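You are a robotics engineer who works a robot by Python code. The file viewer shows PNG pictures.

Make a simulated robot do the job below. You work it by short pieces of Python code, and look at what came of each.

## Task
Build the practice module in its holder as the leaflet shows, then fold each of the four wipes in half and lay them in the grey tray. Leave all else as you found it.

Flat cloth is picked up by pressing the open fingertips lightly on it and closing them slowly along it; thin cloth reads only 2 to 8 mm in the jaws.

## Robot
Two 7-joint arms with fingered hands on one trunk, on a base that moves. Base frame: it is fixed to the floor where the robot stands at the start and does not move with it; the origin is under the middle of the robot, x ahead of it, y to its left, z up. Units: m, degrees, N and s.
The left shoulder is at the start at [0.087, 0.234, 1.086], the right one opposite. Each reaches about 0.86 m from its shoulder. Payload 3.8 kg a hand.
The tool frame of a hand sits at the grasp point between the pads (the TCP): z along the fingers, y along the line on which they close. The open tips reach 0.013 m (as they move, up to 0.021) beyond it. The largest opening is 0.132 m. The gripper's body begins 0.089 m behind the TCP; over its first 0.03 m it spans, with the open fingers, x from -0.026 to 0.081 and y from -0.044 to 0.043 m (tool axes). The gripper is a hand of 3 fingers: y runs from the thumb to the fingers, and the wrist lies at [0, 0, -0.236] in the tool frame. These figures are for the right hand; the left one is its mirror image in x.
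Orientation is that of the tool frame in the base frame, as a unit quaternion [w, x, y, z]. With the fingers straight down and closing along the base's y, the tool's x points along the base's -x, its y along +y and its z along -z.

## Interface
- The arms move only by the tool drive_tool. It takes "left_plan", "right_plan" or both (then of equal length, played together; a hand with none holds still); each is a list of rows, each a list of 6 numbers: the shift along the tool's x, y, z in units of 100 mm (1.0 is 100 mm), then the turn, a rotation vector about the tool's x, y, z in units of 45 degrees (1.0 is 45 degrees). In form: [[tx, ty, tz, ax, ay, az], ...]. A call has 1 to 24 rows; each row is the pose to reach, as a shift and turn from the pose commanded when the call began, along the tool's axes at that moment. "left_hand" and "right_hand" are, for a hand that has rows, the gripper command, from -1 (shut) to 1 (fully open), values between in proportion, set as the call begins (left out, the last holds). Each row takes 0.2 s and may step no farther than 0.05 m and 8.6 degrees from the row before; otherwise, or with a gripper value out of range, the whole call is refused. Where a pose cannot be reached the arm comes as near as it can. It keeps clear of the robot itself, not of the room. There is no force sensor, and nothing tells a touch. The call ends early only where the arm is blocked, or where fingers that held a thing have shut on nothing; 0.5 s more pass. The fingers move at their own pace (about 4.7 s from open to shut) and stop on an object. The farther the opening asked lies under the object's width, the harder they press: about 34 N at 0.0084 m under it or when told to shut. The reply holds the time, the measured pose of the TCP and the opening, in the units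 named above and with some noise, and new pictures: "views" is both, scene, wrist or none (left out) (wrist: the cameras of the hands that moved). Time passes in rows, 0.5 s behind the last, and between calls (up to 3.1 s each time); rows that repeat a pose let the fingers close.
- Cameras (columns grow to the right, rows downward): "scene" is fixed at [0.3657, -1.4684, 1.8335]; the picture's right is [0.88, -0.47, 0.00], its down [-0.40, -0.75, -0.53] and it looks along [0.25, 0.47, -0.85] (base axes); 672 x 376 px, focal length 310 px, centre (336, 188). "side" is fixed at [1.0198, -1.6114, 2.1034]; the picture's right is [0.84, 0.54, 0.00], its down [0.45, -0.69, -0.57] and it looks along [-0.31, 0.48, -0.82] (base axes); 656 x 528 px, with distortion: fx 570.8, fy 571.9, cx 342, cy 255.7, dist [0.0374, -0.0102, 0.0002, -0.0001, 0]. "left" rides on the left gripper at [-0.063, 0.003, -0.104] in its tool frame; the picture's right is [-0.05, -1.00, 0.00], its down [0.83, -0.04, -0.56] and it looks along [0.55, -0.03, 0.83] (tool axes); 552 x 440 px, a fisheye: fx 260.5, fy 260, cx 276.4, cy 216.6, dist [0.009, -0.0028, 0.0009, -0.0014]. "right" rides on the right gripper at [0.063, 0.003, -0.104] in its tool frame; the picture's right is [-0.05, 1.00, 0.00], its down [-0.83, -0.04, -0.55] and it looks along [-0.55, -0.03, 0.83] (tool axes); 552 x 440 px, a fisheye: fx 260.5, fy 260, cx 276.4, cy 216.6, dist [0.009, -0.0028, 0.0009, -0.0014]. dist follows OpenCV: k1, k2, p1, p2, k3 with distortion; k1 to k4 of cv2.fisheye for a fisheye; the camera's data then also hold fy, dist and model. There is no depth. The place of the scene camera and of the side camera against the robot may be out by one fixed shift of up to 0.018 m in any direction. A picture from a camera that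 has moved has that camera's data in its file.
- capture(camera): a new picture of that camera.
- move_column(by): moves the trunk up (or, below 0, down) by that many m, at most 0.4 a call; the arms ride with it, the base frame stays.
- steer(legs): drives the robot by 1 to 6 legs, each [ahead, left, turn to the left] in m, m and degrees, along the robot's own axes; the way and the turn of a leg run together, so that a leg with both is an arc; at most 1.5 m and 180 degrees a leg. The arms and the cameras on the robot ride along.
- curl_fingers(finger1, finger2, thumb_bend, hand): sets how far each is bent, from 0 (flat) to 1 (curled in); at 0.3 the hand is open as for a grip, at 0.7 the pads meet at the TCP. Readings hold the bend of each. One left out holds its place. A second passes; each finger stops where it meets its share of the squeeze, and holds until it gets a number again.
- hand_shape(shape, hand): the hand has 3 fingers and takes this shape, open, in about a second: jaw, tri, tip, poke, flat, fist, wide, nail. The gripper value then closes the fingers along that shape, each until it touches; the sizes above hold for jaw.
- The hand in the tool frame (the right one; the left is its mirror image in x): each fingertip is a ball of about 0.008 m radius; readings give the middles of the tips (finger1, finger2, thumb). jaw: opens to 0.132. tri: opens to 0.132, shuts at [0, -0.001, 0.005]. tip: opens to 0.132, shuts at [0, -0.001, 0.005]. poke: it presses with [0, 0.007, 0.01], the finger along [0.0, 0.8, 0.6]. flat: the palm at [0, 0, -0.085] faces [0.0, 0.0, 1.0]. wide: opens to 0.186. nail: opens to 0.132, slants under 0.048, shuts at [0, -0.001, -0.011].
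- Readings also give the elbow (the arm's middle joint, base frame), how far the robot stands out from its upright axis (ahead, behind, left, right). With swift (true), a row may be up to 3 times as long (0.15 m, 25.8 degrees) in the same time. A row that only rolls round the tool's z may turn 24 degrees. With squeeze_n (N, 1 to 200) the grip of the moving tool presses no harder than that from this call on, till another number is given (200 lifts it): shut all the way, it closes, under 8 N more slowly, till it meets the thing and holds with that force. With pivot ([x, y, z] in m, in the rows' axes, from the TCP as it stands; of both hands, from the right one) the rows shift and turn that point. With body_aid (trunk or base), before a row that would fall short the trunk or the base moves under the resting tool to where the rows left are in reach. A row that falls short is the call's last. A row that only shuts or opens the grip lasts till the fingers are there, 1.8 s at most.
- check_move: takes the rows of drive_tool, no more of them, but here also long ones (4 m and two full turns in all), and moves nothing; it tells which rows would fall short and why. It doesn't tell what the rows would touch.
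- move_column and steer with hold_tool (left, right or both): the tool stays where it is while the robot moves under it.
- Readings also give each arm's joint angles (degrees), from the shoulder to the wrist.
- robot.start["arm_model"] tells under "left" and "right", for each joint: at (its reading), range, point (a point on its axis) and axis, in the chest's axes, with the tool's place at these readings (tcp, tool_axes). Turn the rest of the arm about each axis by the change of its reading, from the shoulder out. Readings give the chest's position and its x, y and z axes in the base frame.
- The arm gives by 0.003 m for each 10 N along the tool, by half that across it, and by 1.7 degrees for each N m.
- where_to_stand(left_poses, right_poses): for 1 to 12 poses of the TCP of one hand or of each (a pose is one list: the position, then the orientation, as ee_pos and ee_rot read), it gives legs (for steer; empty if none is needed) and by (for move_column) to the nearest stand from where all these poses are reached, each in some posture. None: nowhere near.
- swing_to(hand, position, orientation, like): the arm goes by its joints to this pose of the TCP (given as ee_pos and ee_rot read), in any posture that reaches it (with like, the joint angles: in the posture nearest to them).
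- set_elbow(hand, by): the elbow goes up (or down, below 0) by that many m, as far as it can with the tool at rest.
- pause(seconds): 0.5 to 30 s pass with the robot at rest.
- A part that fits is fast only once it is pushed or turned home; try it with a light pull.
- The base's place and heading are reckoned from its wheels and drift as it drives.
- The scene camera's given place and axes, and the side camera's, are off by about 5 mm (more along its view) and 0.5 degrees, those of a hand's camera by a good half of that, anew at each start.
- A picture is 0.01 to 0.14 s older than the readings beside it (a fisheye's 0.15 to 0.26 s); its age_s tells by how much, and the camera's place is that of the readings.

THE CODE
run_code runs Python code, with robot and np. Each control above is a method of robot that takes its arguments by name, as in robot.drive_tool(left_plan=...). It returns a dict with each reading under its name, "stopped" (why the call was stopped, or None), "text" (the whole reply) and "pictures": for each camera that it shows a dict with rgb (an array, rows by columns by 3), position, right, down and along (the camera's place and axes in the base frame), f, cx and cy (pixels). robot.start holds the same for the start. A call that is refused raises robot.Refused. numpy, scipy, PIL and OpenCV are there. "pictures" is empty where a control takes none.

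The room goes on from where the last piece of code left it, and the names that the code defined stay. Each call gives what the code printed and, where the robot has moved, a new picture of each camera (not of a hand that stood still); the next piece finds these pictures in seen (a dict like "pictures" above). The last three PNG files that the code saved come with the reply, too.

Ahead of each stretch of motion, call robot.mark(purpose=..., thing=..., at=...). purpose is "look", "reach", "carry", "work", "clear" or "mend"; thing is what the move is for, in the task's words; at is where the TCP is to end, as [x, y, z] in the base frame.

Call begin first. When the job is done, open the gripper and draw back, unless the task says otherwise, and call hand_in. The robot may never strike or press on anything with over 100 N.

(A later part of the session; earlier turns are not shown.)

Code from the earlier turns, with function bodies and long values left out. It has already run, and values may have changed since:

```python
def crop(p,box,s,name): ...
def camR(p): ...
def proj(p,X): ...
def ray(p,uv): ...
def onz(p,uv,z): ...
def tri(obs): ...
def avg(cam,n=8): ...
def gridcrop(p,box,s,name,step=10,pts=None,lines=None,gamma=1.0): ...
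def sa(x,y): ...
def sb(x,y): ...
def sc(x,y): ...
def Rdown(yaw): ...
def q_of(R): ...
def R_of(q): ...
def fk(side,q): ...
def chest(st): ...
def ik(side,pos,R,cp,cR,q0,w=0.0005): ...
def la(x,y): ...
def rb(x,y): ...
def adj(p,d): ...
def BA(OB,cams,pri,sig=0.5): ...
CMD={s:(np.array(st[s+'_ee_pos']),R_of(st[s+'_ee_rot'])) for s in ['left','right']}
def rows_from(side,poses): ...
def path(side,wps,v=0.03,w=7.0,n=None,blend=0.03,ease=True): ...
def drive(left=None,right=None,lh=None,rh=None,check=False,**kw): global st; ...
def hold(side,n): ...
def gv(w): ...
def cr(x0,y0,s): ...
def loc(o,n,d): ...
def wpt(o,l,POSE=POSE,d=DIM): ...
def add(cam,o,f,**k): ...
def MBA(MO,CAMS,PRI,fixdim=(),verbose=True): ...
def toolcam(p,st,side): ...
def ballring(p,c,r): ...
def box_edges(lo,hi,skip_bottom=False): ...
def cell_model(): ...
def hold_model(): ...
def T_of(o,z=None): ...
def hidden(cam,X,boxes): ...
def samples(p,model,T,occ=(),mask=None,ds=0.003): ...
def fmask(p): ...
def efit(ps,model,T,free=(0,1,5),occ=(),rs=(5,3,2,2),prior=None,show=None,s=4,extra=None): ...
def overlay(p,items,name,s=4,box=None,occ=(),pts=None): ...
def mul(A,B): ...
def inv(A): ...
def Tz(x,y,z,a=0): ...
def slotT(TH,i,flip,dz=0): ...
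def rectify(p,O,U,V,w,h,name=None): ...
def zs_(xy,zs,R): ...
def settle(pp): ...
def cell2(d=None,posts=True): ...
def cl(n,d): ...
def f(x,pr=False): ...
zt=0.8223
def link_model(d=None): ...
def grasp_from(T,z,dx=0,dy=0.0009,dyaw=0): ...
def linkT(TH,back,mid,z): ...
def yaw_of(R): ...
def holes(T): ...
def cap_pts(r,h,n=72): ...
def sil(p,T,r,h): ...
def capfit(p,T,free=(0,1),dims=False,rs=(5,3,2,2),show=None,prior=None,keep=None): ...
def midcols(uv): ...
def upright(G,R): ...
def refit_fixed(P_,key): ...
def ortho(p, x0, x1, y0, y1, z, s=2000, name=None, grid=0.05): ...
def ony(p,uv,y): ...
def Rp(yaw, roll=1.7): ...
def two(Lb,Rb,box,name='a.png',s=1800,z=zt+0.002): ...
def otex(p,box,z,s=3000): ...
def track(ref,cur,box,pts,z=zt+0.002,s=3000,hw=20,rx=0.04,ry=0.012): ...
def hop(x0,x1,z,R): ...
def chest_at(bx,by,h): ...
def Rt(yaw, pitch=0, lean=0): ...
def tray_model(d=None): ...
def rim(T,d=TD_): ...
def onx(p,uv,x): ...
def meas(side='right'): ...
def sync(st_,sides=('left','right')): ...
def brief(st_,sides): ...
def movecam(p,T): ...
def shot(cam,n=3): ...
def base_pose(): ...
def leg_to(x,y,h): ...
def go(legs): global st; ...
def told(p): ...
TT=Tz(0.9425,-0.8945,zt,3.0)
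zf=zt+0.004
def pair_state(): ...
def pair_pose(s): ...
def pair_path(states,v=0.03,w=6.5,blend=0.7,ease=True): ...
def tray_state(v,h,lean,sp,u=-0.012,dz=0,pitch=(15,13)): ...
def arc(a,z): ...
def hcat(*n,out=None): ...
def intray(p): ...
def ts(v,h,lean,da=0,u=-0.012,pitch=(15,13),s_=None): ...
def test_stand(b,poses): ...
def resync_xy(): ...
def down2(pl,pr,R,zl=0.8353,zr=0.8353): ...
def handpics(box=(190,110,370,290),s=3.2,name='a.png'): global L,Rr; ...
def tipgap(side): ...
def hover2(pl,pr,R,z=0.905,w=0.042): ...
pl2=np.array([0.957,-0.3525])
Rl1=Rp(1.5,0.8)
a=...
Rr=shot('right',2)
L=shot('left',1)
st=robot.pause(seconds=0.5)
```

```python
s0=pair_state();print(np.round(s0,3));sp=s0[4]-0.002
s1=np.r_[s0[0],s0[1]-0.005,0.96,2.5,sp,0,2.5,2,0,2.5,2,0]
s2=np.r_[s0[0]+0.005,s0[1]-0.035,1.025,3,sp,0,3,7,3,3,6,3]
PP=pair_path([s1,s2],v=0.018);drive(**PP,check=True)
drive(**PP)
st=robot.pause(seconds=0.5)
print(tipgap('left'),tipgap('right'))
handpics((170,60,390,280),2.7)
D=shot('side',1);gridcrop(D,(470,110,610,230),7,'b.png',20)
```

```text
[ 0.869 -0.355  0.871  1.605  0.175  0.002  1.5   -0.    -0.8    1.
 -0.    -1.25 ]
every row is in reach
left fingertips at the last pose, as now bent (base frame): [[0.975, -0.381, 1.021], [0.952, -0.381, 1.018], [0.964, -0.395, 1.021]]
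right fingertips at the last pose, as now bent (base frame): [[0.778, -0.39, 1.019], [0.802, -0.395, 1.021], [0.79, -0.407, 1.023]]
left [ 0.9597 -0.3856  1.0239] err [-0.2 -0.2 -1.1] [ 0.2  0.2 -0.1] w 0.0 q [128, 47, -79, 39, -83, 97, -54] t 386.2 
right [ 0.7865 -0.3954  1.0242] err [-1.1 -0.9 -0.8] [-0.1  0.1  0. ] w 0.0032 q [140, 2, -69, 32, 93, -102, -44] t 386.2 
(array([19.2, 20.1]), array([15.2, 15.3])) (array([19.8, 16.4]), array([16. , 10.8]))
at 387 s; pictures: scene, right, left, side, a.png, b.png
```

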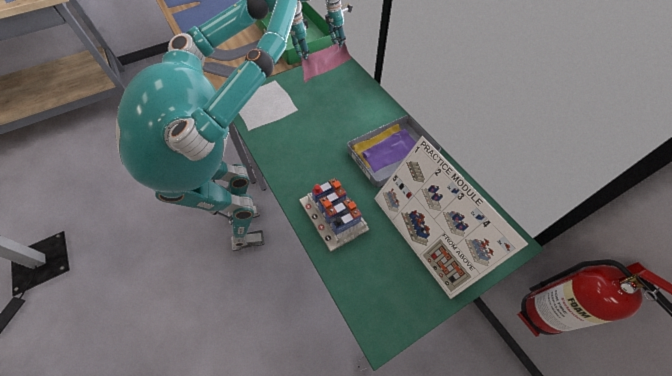

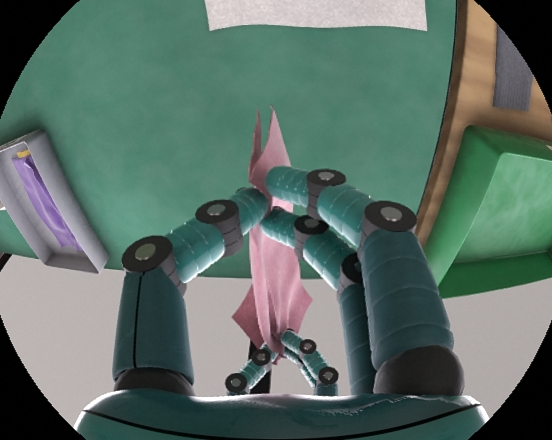

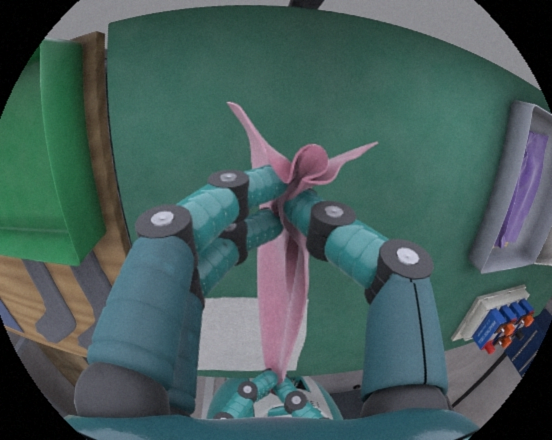

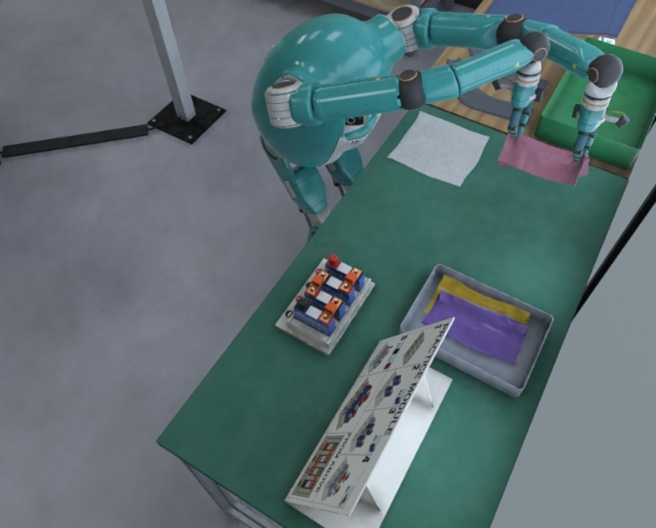

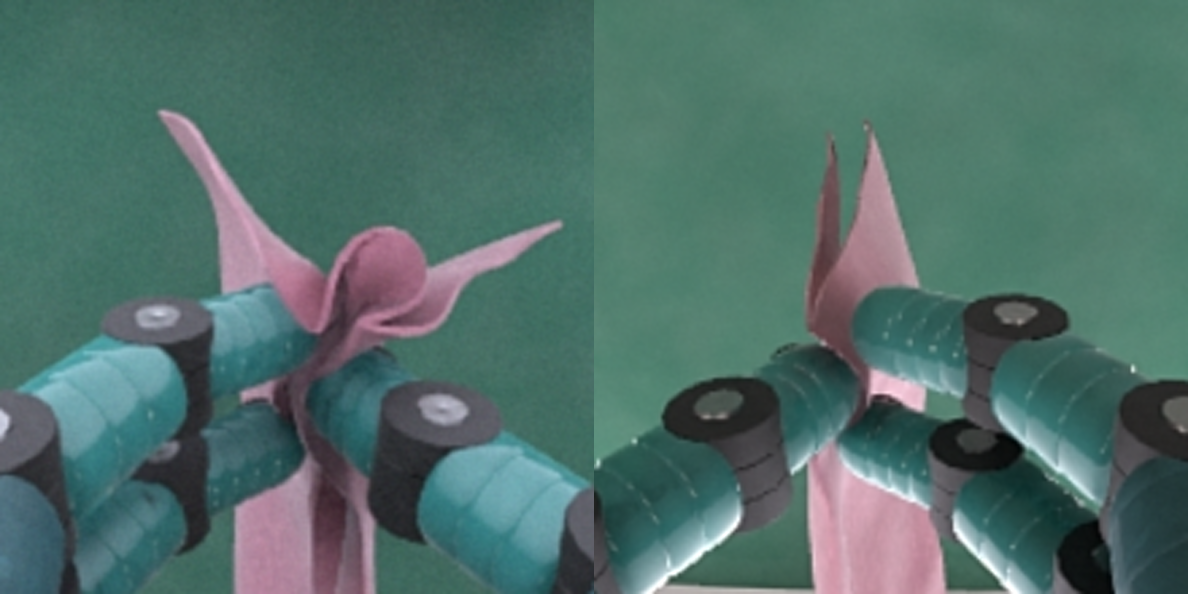

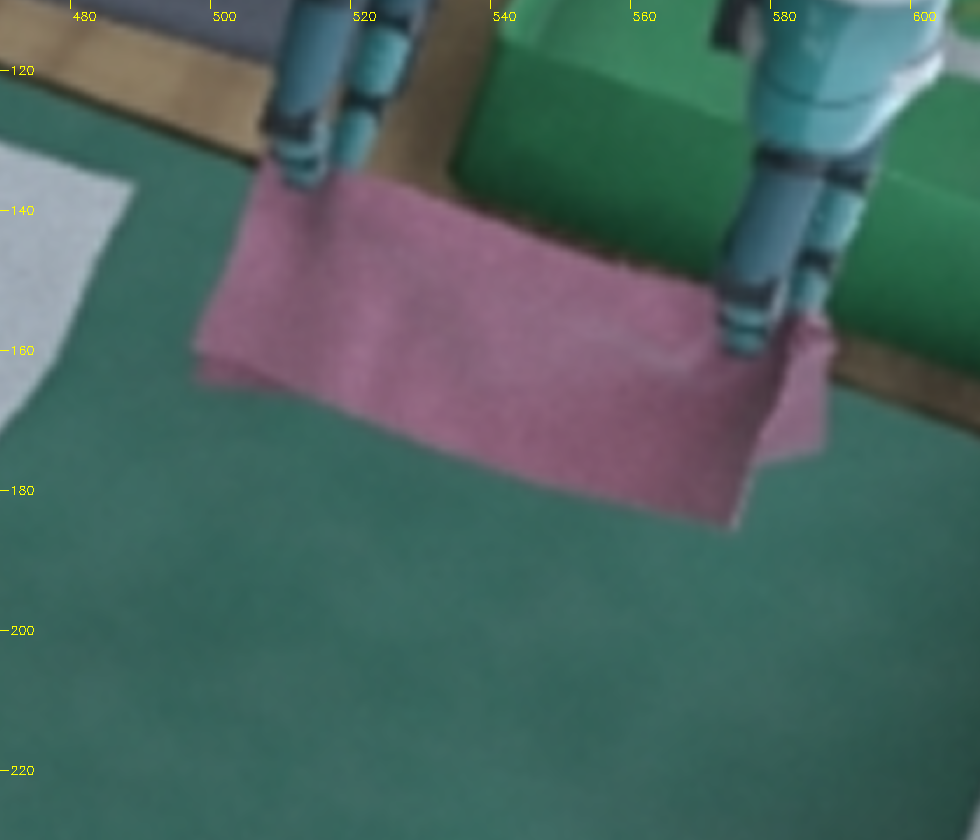

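```python
D=shot('side',4);L=shot('left',2);Rr=shot('right',2)
for nm,side,obs in [('far finger','left',[(L,(228,101)),(D,(587.5,174.5)),(Rr,(313,299))]),('far thumb','left',[(L,(378,143)),(D,(575,185.5)),(Rr,(231,317))]),('near thumb','right',[(Rr,(258.5,108)),(D,(497.5,159.5))]),('near finger','right',[(Rr,(271.5,104)),(D,(498,164.5))])]:
    X,r=tri(obs);print(nm,np.round(X-meas(side)[0],3),r)
def test_states(b,states):
    cp,cR=chest_at(*b);q={s:np.array(st[s+'_joint angles'],float) for s in CMD};o=[]
    for s_ in states:
        P=dict(zip(('left','right'),pair_pose(s_)));t=[]
        for side in P:
            q[side],e,a=ik(side,*P[side],cp,cR,q[side]);t.append('%s e%.1f q4=%d'%(side[0],e*1000,q[side][3]))
        o.append(' '.join(t))
    print(b,' | '.join(o))
SS=[ts(0.16,0.18,-15,pitch=(15,18)),ts(0.14,0.10,-20,pitch=(15,18)),ts(0.06,0.075,-15),ts(-0.02,0.06,-3),ts(-0.066,0.04,12,pitch=(18,13))]
for b in [(0.26,-0.917,-11.2),(0.26,-0.89,-11.2),(0.26,-0.87,-11.2)]: test_states(b,SS)
```

```text
far finger [ 0.044  0.033 -0.089] [array([ 2.7, -2.3]), array([ 0. , -0.9]), array([ 0.4, -1.2])]
far thumb [ 0.03  -0.068 -0.048] [array([ 0.8, -3.3]), array([-0.7, -0.6]), array([-0.2, -0.3])]
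near thumb [-0.015 -0.02  -0.11 ] [array([0.2, 0.4]), array([-0.2, -0. ])]
near finger [-0.011 -0.011 -0.136] [array([0.2, 0.5]), array([-0.2, -0. ])]
(0.26, -0.917, -11.2) l e0.0 q4=50 r e0.0 q4=38 | l e0.0 q4=52 r e0.0 q4=57 | l e0.0 q4=43 r e0.0 q4=63 | l e0.0 q4=35 r e0.0 q4=69 | l e0.0 q4=47 r e0.0 q4=66
(0.26, -0.89, -11.2) l e0.0 q4=48 r e0.0 q4=48 | l e0.0 q4=48 r e0.0 q4=63 | l e0.0 q4=36 r e0.0 q4=68 | l e0.0 q4=24 r e0.0 q4=73 | l e0.0 q4=40 r e0.0 q4=71
(0.26, -0.87, -11.2) l e0.0 q4=45 r e0.0 q4=54 | l e0.0 q4=45 r e0.0 q4=67 | l e0.0 q4=29 r e0.0 q4=71 | l e0.7 q4=10 r e0.0 q4=75 | l e0.0 q4=34 r e0.0 q4=74
at 387 s; pictures: none, as the robot has not moved
```

```python
robot.mark(purpose='carry',thing='folded pink wipe to the grey tray',at=told(pair_pose(tray_state(-0.06,0.16,12,sp))[1][0]))
go([leg_to(0.26,-0.912,-11.2)])
st=robot.pause(seconds=0.5);resync_xy();print(base_pose()[0],tipgap('left'),tipgap('right'))
L=shot('left',2);Rr=shot('right',2)
T1=efit([L,Rr],tray_model(),TT,rs=(10,7,5,3,2,2))
gridcrop(L,(0,0,552,440),1.6,'a.png',0,lines=rim(T1))
gridcrop(Rr,(0,0,552,440),1.6,'b.png',0,lines=rim(T1))
```

```text
base [ 0.2636 -0.92    0.    ] -11.100000000000001 stopped None
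left [ 0.9881 -0.8358  1.0244] err [-1.4 -3.5 -0.6] [ 0.2  0.2 -0.2] w 0.0 q [128, 47, -79, 39, -83, 97, -55] t 391.4 
right [ 0.8145 -0.8466  1.0237] err [-2.8 -4.1 -1.3] [-0.   0.1 -0.3] w 0.0032 q [140, 2, -69, 32, 93, -102, -44] t 391.4 
xy resync [-2.  -2.9  0. ]
[ 0.2636 -0.9197  0.    ] (array([19.2, 20.1]), array([15.2, 15.3])) (array([19.8, 16.4]), array([16. , 10.8]))
fit [ 0.9438 -0.8929  0.8223] ypr [2.98 0.   0.  ] d mm [1.3 1.6 0. ] n 285 med px 0.43
at 392 s; pictures: scene, right, left, side, a.png, b.png
```

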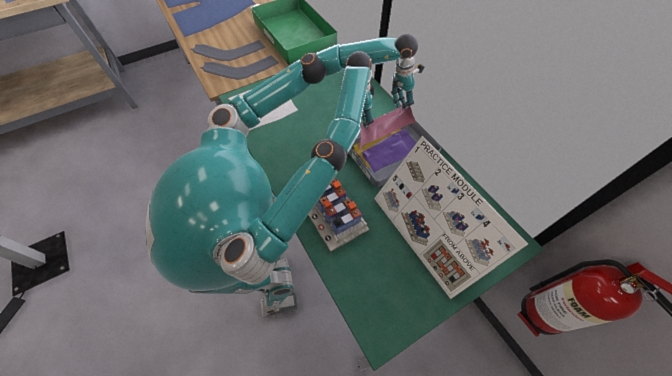

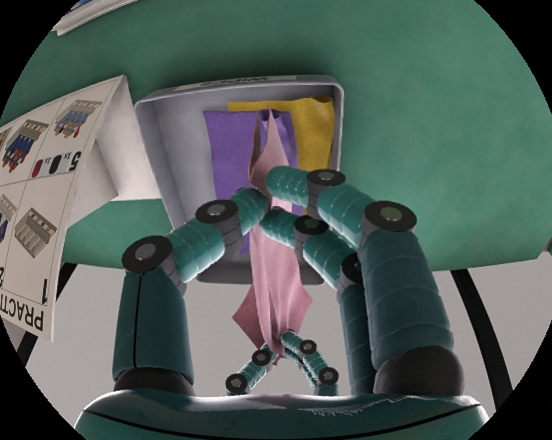

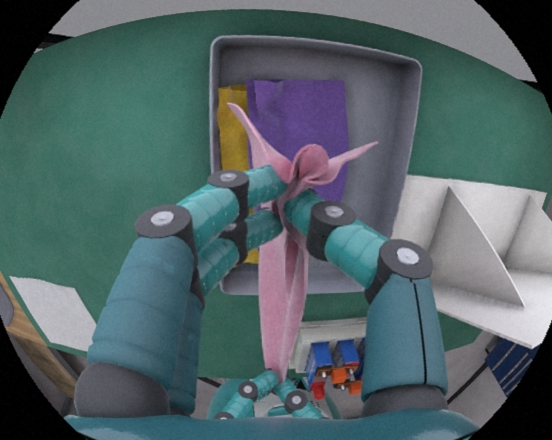

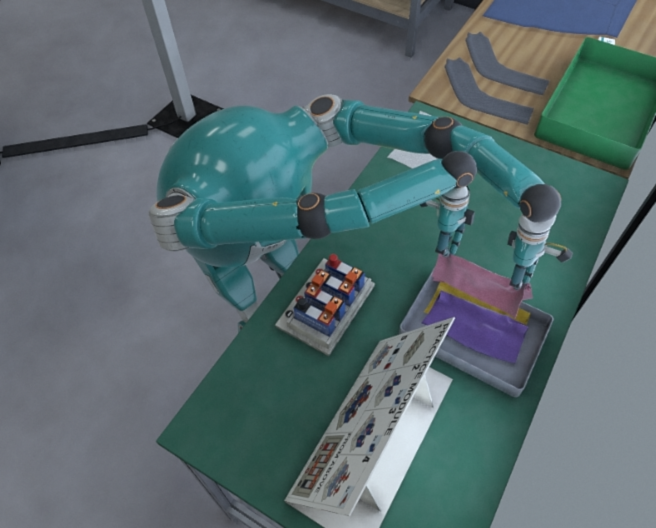

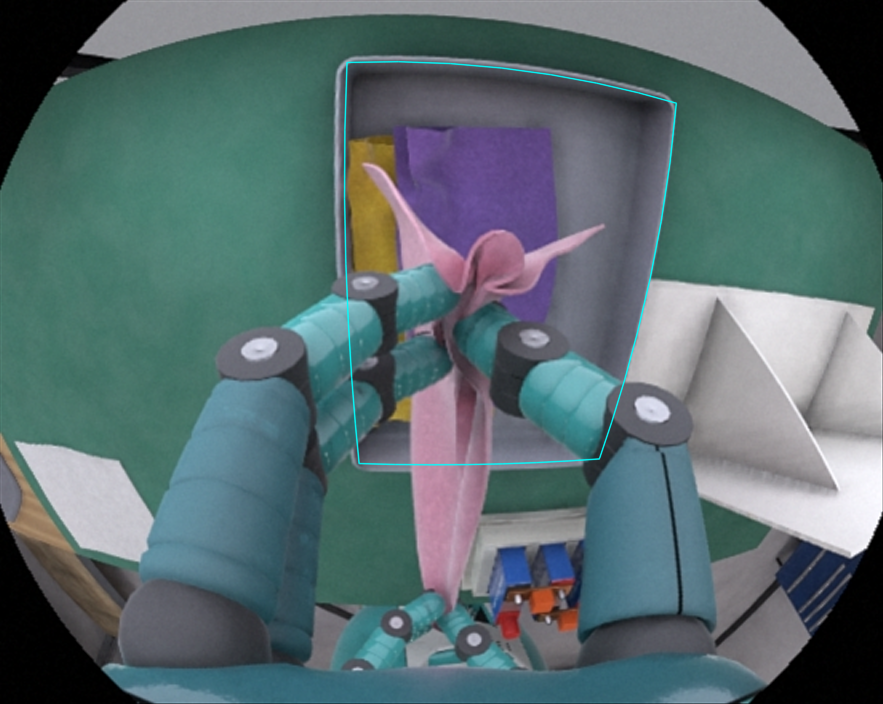

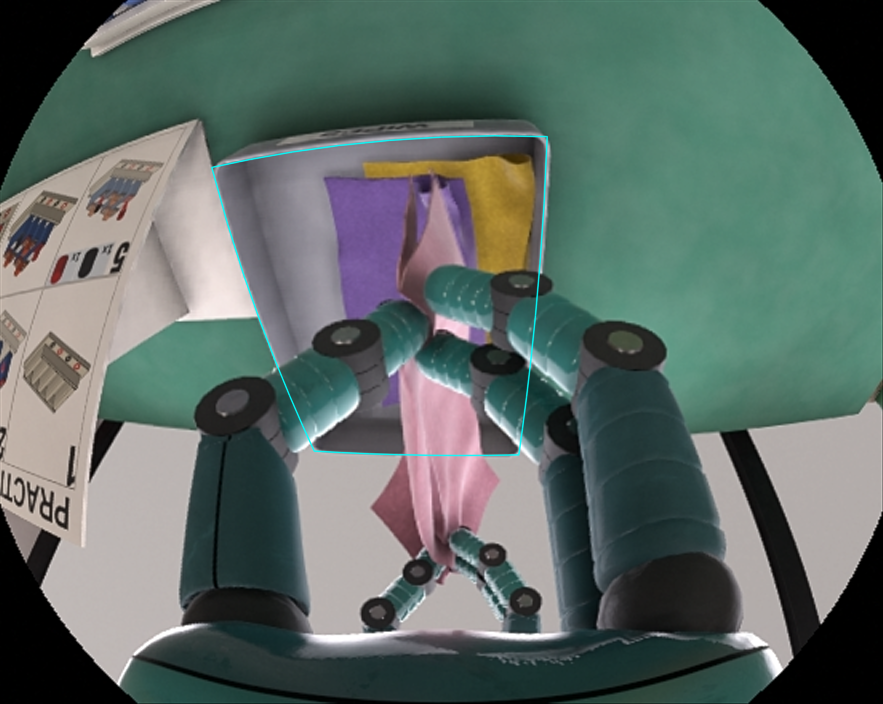

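```python
def hs(Lw,Rw,u=-0.012,pitch=(13,11)):
    (vl,hl,ll),(vr,hr,lr)=Lw,Rw
    s=tray_state((vl+vr)/2,(hl+hr)/2,0,sp,u=u,dz=hl-hr,pitch=pitch);da=np.degrees(np.arcsin((vl-vr)/sp))
    s[3]+=da;s[6]+=da;s[9]+=da;s[8]=ll;s[11]=lr;s[4]=np.sqrt(sp**2-(hl-hr)**2);return s
s1=hs((-0.04,0.19,17),(-0.035,0.19,9));s2=hs((-0.068,0.155,24),(-0.058,0.160,12))
PP=pair_path([s1,s2],v=0.022);drive(**PP,check=True)
drive(**PP)
st=robot.pause(seconds=0.5)
print(tipgap('left'),tipgap('right'))
handpics((170,40,420,260),2.4)
D=shot('side',2);gridcrop(D,(390,250,570,410),5.5,'b.png',20)
S=shot('scene',2);gridcrop(S,(365,110,455,200),10,'c.png',10)
```

```text
every row is in reach
left fingertips at the last pose, as now bent (base frame): [[1.036, -0.957, 0.977], [1.012, -0.956, 0.972], [1.022, -0.969, 0.981]]
right fingertips at the last pose, as now bent (base frame): [[0.838, -0.954, 0.979], [0.862, -0.959, 0.984], [0.849, -0.97, 0.985]]
left [ 1.0197 -0.9583  0.98  ] err [-0.4  0.2 -1.3] [-0.1  0.3 -0.4] w 0.0 q [120, 39, -69, 34, -77, 78, -61] t 394.7 
right [ 0.8459 -0.9584  0.985 ] err [-1.7 -0.8 -1.3] [-0.2  0.1 -0.4] w 0.0032 q [132, 18, -75, 56, 86, -101, -35] t 394.7 
(array([19.2, 20.1]), array([15.2, 15.3])) (array([19.8, 16.4]), array([16. , 10.8]))
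at 396 s; pictures: scene, right, left, side, a.png, b.png, c.png
```

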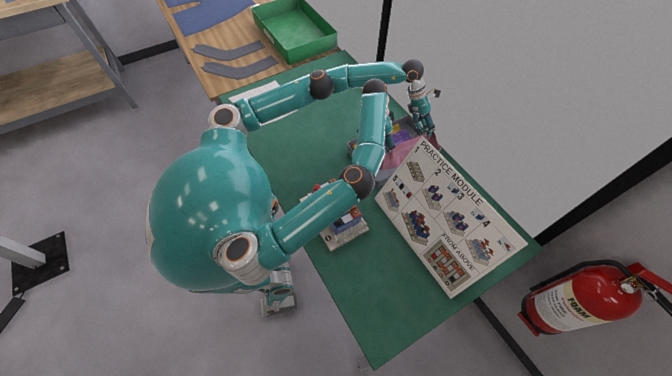

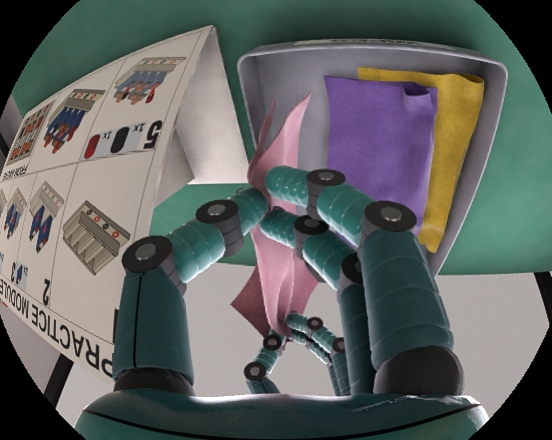

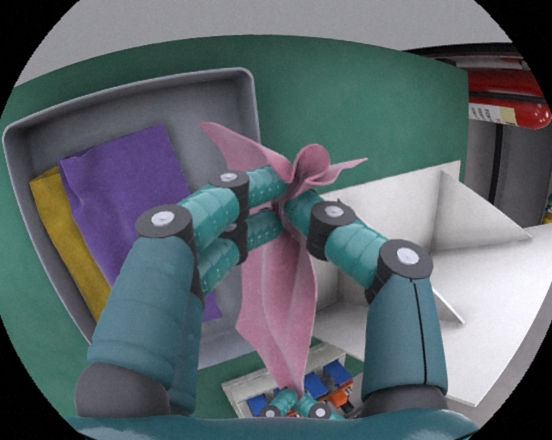

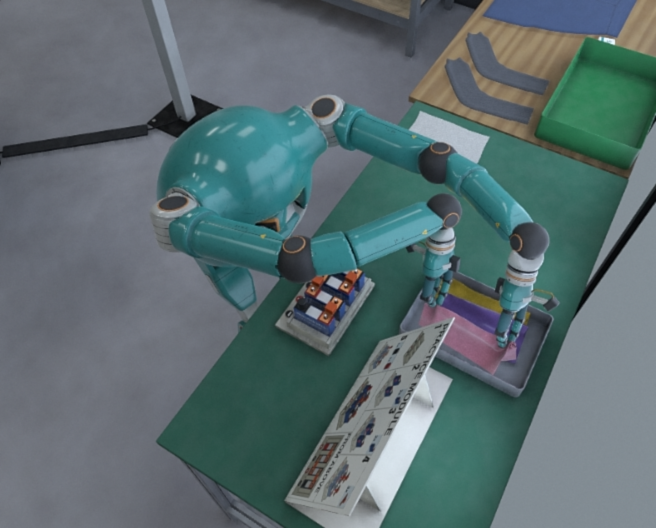

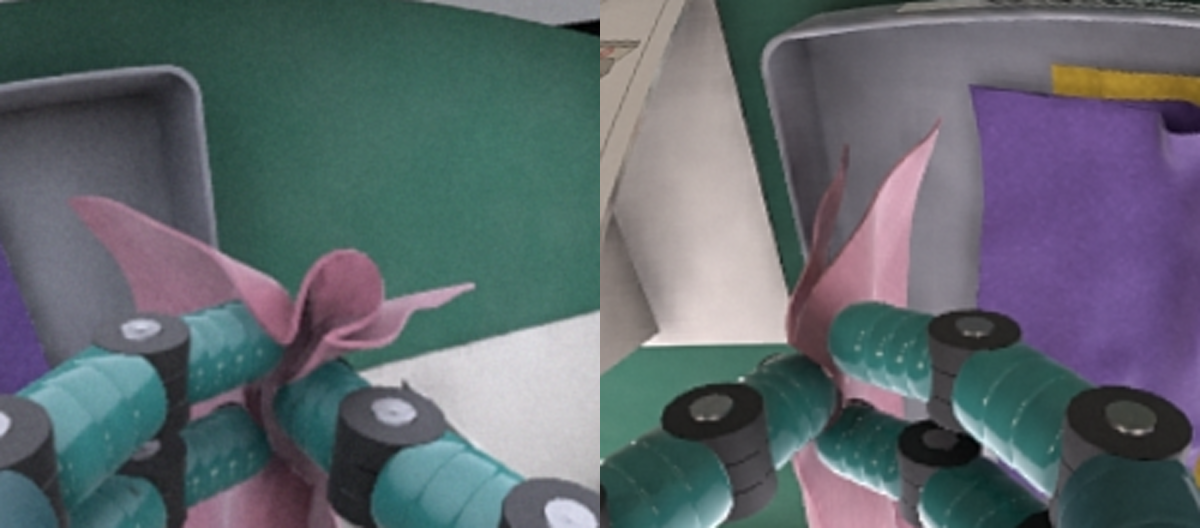

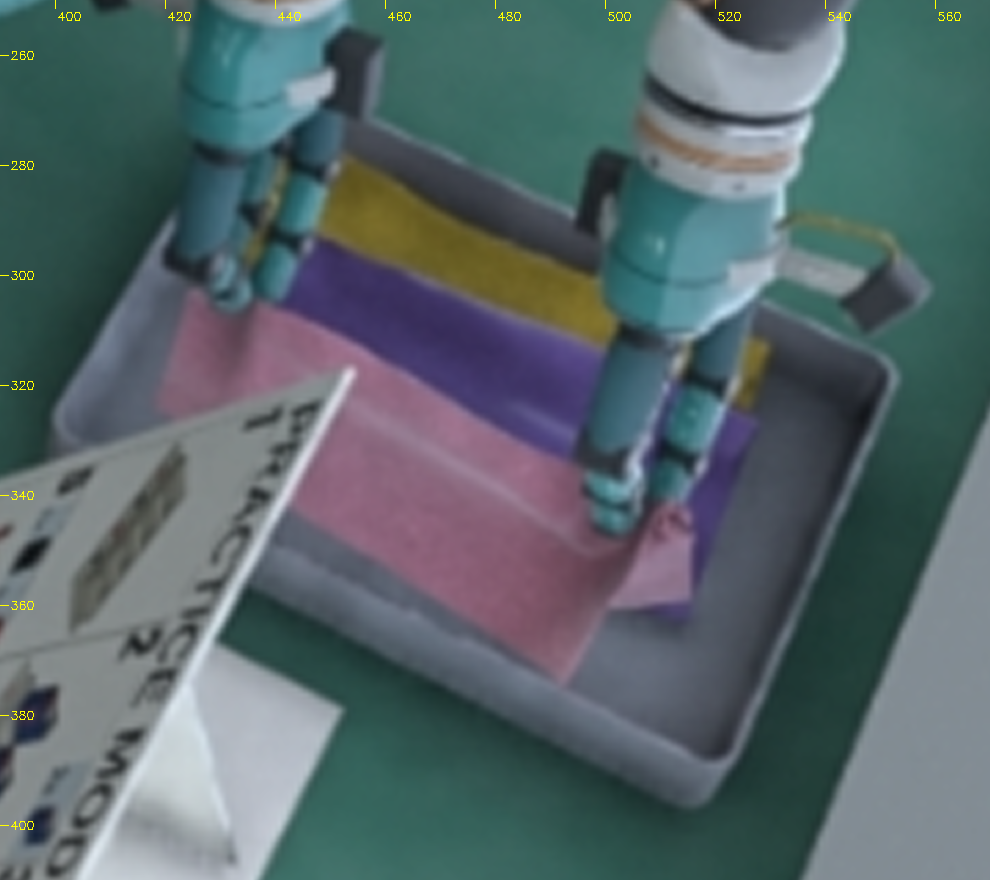

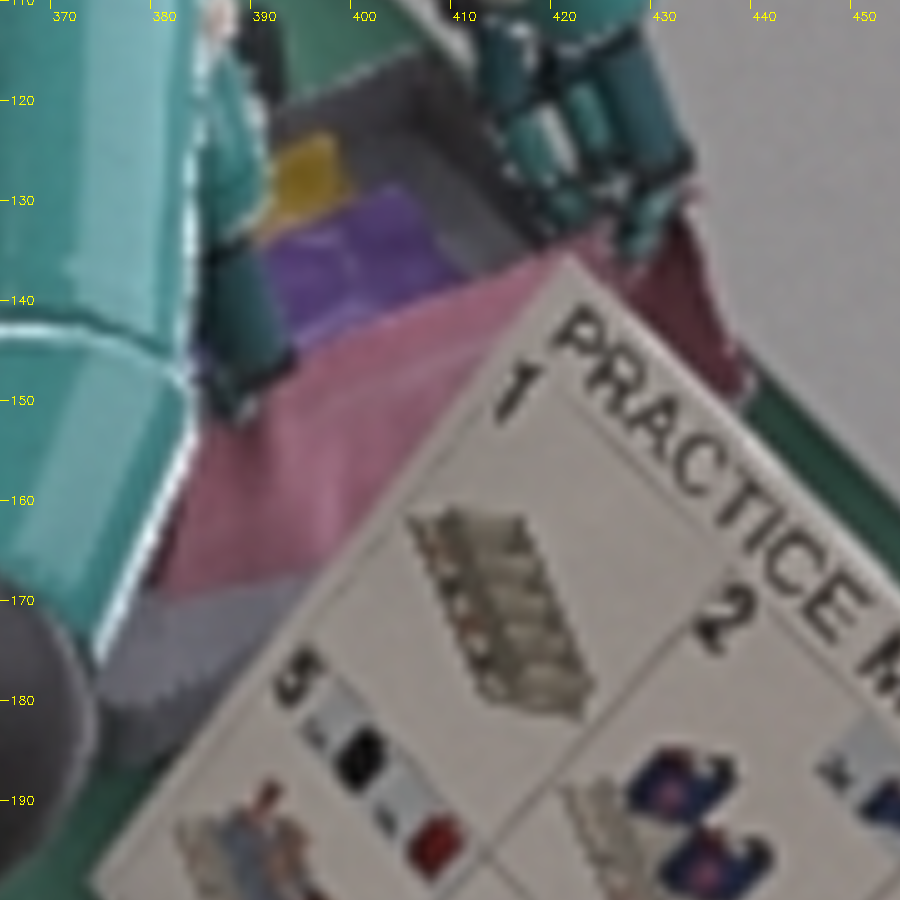

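```python
for nm,side,obs in [('far finger','left',[(L,(201,123)),(D,(515.5,359.5)),(Rr,(318,282))]),('far thumb','left',[(L,(368,159)),(D,(493,374.5)),(Rr,(231,303))]),('near thumb','right',[(Rr,(273,100)),(D,(418.5,324.5))]),('near finger','right',[(Rr,(311,90)),(L,(236,325)),(S,(381,170))])]:
    X,r=tri(obs);print(nm,np.round(X-meas(side)[0],3),'tray',np.round(intray(X)-[0,0,0.004],3),r)
```

```text
far finger [ 0.041  0.016 -0.086] tray [ 0.115 -0.054  0.068] [array([ 2.3, -2.8]), array([-0.5, -0.7]), array([ 0.9, -0.4])]
far thumb [ 0.012 -0.079 -0.024] tray [ 0.082 -0.147  0.13 ] [array([-1. , -2.9]), array([-1.4, -0.3]), array([0.4, 1.3])]
near thumb [-0.014 -0.022 -0.105] tray [-0.114 -0.08   0.054] [array([1. , 1.4]), array([-0.6, -0. ])]
near finger [-0.01   0.002 -0.126] tray [-0.11  -0.056  0.033] [array([-2.5,  6. ]), array([ 3.9, -4.4]), array([-2.9, -0.9])]
at 396 s; pictures: none, as the robot has not moved
```

```python
W=[hs((-0.080,0.115,26),(-0.068,0.137,14)),hs((-0.080,0.092,27),(-0.055,0.114,15)),hs((-0.046,0.079,26),(-0.035,0.090,15)),hs((-0.012,0.061,18),(-0.008,0.062,12)),hs((0.020,0.041,6),(0.020,0.039,4))]
PP=pair_path(W,v=0.014);print(len(PP['left']));drive(**PP,check=True)
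robot.mark(purpose='carry',thing='folded pink wipe, laid down in the grey tray',at=told(PP['right'][-1][0]))
drive(**PP)
st=robot.pause(seconds=0.5)
handpics((130,60,430,300),2.0)
D=shot('side',1);gridcrop(D,(390,250,570,410),5.5,'b.png',20)
```

```text
15
every row is in reach
left fingertips at the last pose, as now bent (base frame): [[1.031, -0.866, 0.864], [1.008, -0.866, 0.859], [1.019, -0.881, 0.864]]
right fingertips at the last pose, as now bent (base frame): [[0.834, -0.876, 0.859], [0.858, -0.88, 0.863], [0.846, -0.892, 0.862]]
left [ 1.0149 -0.8702  0.8667] err [-0.7  0.4 -0.6] [ 0.   0.1 -0.4] w 0.0 q [113, 46, -79, 50, -89, 75, -47] t 399.4 
right [ 0.842  -0.8805  0.8644] err [-1.3 -0.8 -0.9] [-0.1  0.2 -0.4] w 0.0032 q [122, 10, -77, 54, 82, -86, -32] t 399.4
at 400 s; pictures: scene, right, left, side, a.png, b.png
```

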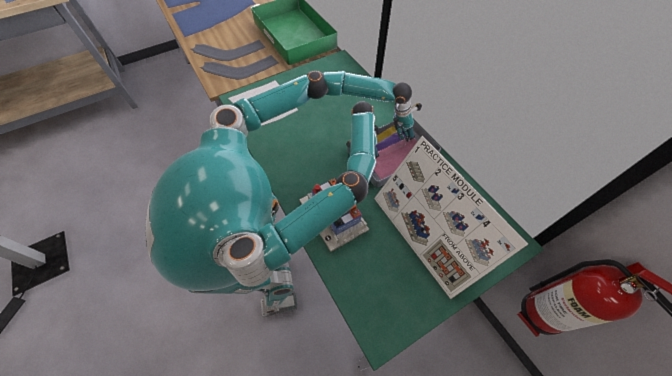

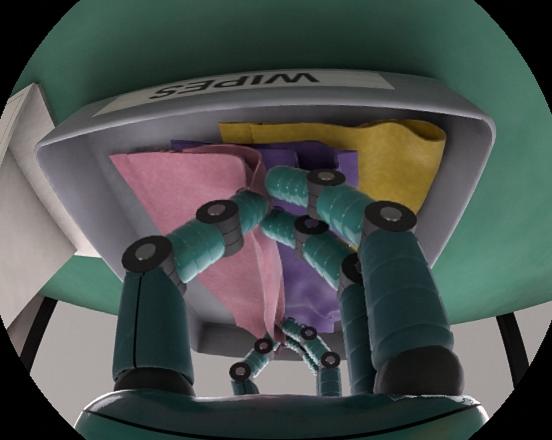

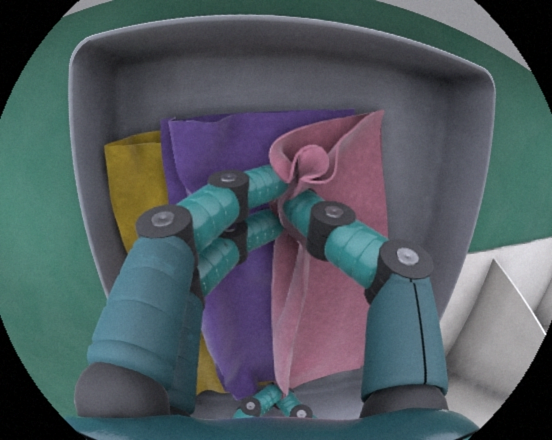

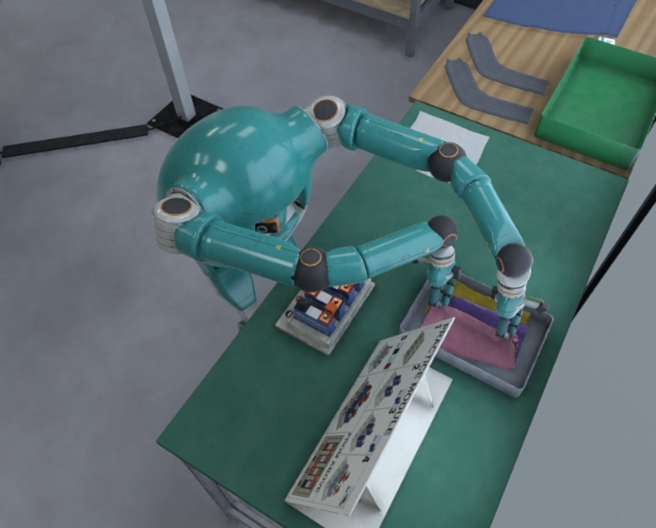

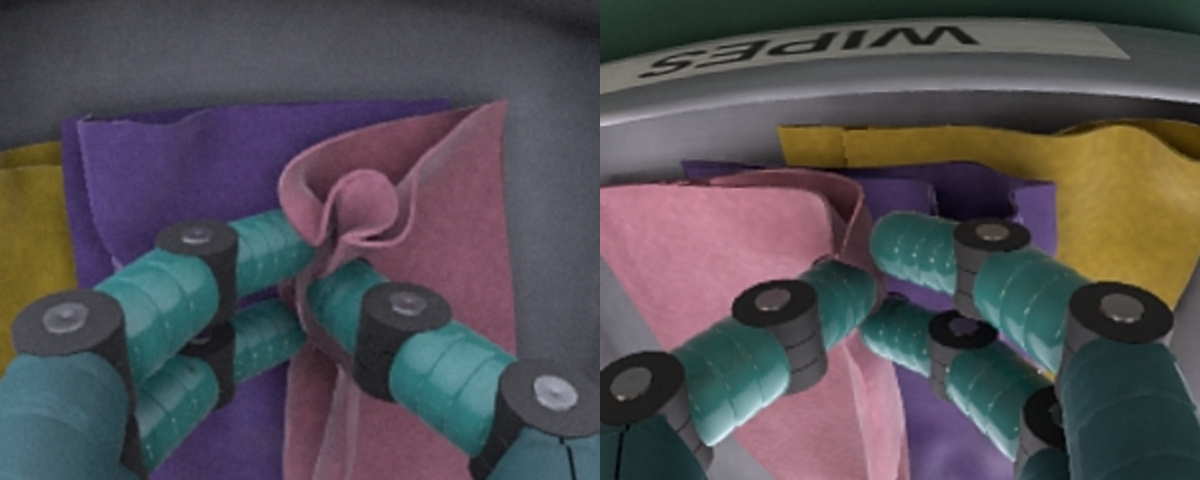

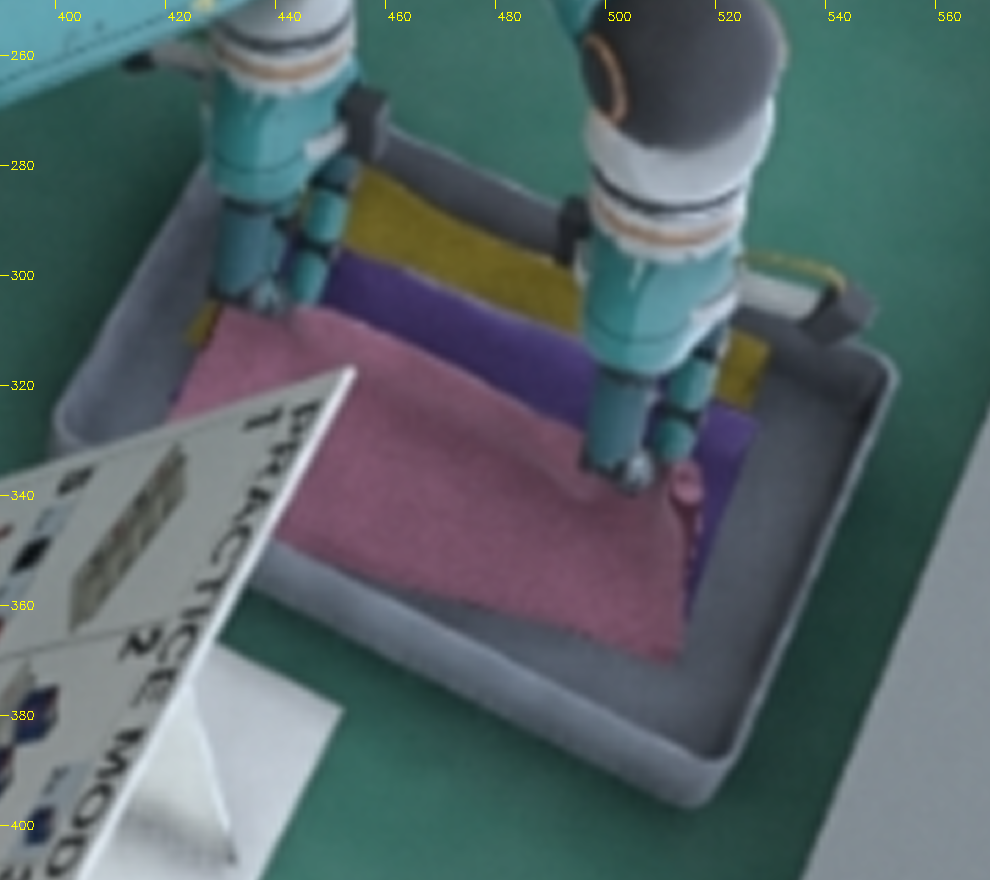

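```python
L=shot('left',3);Rr=shot('right',3)
gridcrop(Rr,(95,120,305,240),5.5,'a.png',10)
gridcrop(L,(250,95,410,235),7,'b.png',10,gamma=0.8)
for p,uv in [(Rr,(110,154)),(L,(383,111))]: print(np.round(intray(onz(p,uv,zf+0.004)),4))
```

```text
[-0.1174 -0.0907  0.008 ]
[ 0.1226 -0.0507  0.008 ]
at 401 s; pictures: a.png, b.png
```

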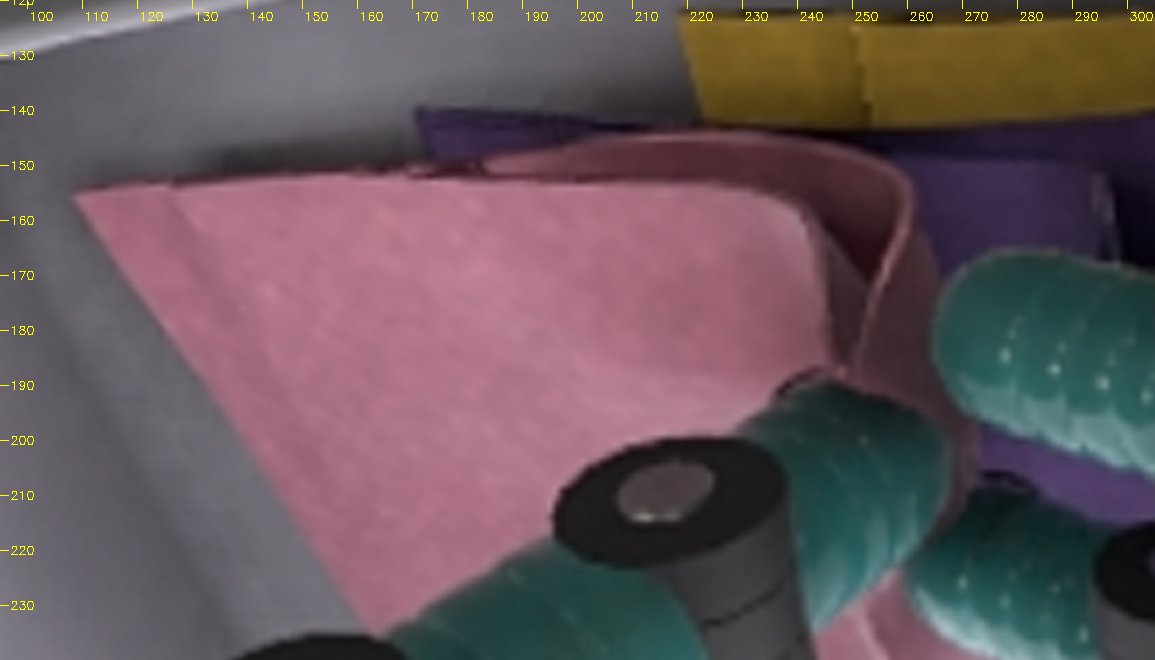

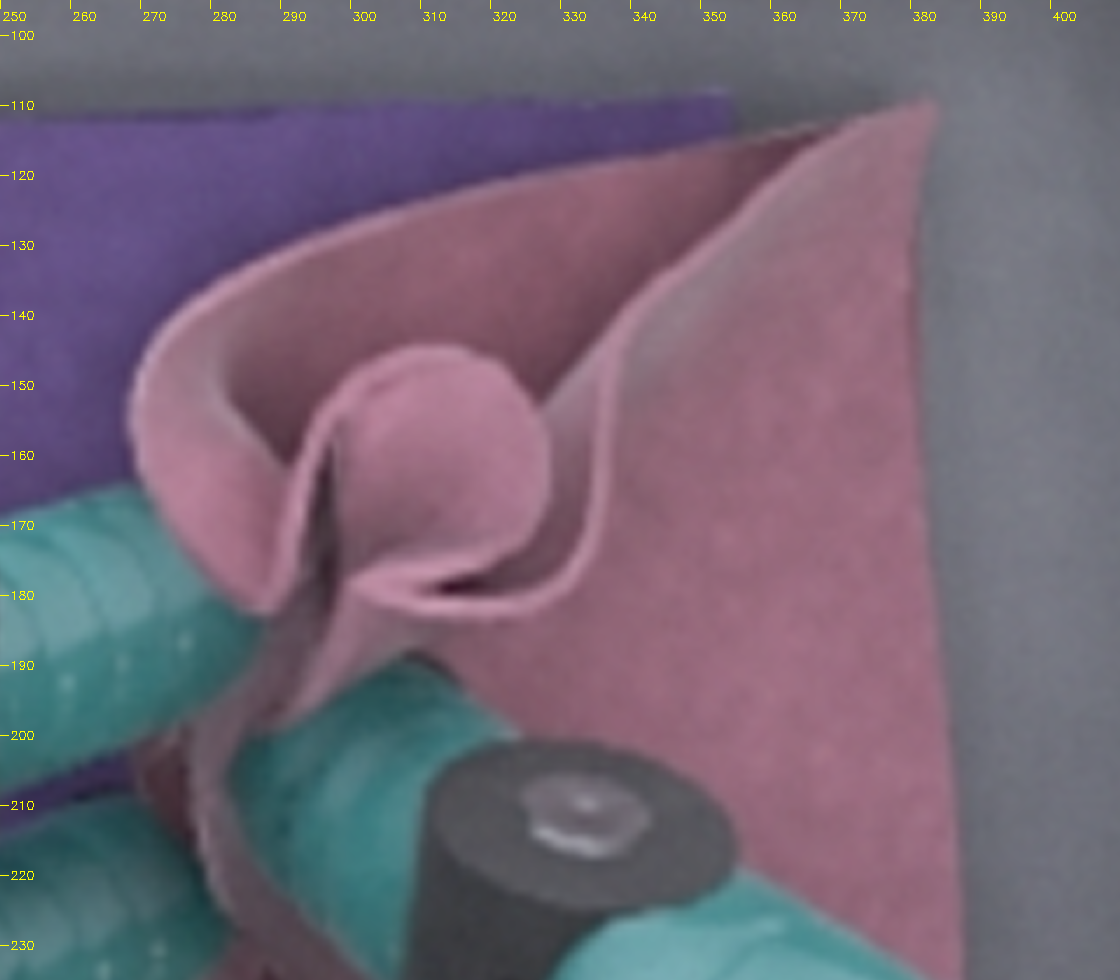

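```python
robot.mark(purpose='clear',thing='pink wipe in the tray',at=told(pair_pose(ts(0.08,0.16,0))[1][0]))
PP=pair_path([hs((0.032,0.041,2),(0.021,0.039,2))],v=0.005)
drive(**PP,lh=gv(0.026),rh=gv(0.022))
PP=pair_path([hs((0.040,0.078,0),(0.027,0.078,0)),hs((0.085,0.16,0),(0.085,0.16,0),pitch=(13,13))],v=0.025)
drive(**PP)
st=robot.pause(seconds=0.5)
L=shot('left',2);Rr=shot('right',2);D=shot('side',2)
two(L,Rr,(0.78,1.10,-1.02,-0.76),'a.png',s=2200,z=zf+0.010)
gridcrop(D,(390,250,570,410),5.5,'b.png',20)
```

```text
left [ 1.0148 -0.8588  0.8661] err [-0.  -0.1 -1.2] [-0.   0.3 -0.4] w 0.0262 q [114, 45, -81, 49, -91, 78, -43] t 402.6 
right [ 0.8426 -0.879   0.8644] err [-0.8 -0.3 -0.9] [-0.1  0.1 -0.1] w 0.0223 q [121, 11, -76, 57, 83, -85, -36] t 402.6 
left [ 1.0125 -0.806   0.9855] err [ 0.3 -0.3 -0.8] [ 0.1  0.3 -0.1] w 0.0265 q [123, 51, -80, 48, -89, 90, -52] t 404.6 
right [ 0.839  -0.8157  0.9851] err [-0.9 -0.9 -1.2] [ 0.   0.  -0.2] w 0.0223 q [135, 0, -68, 36, 86, -92, -40] t 404.6
at 405 s; pictures: scene, right, left, side, a.png, b.png
```

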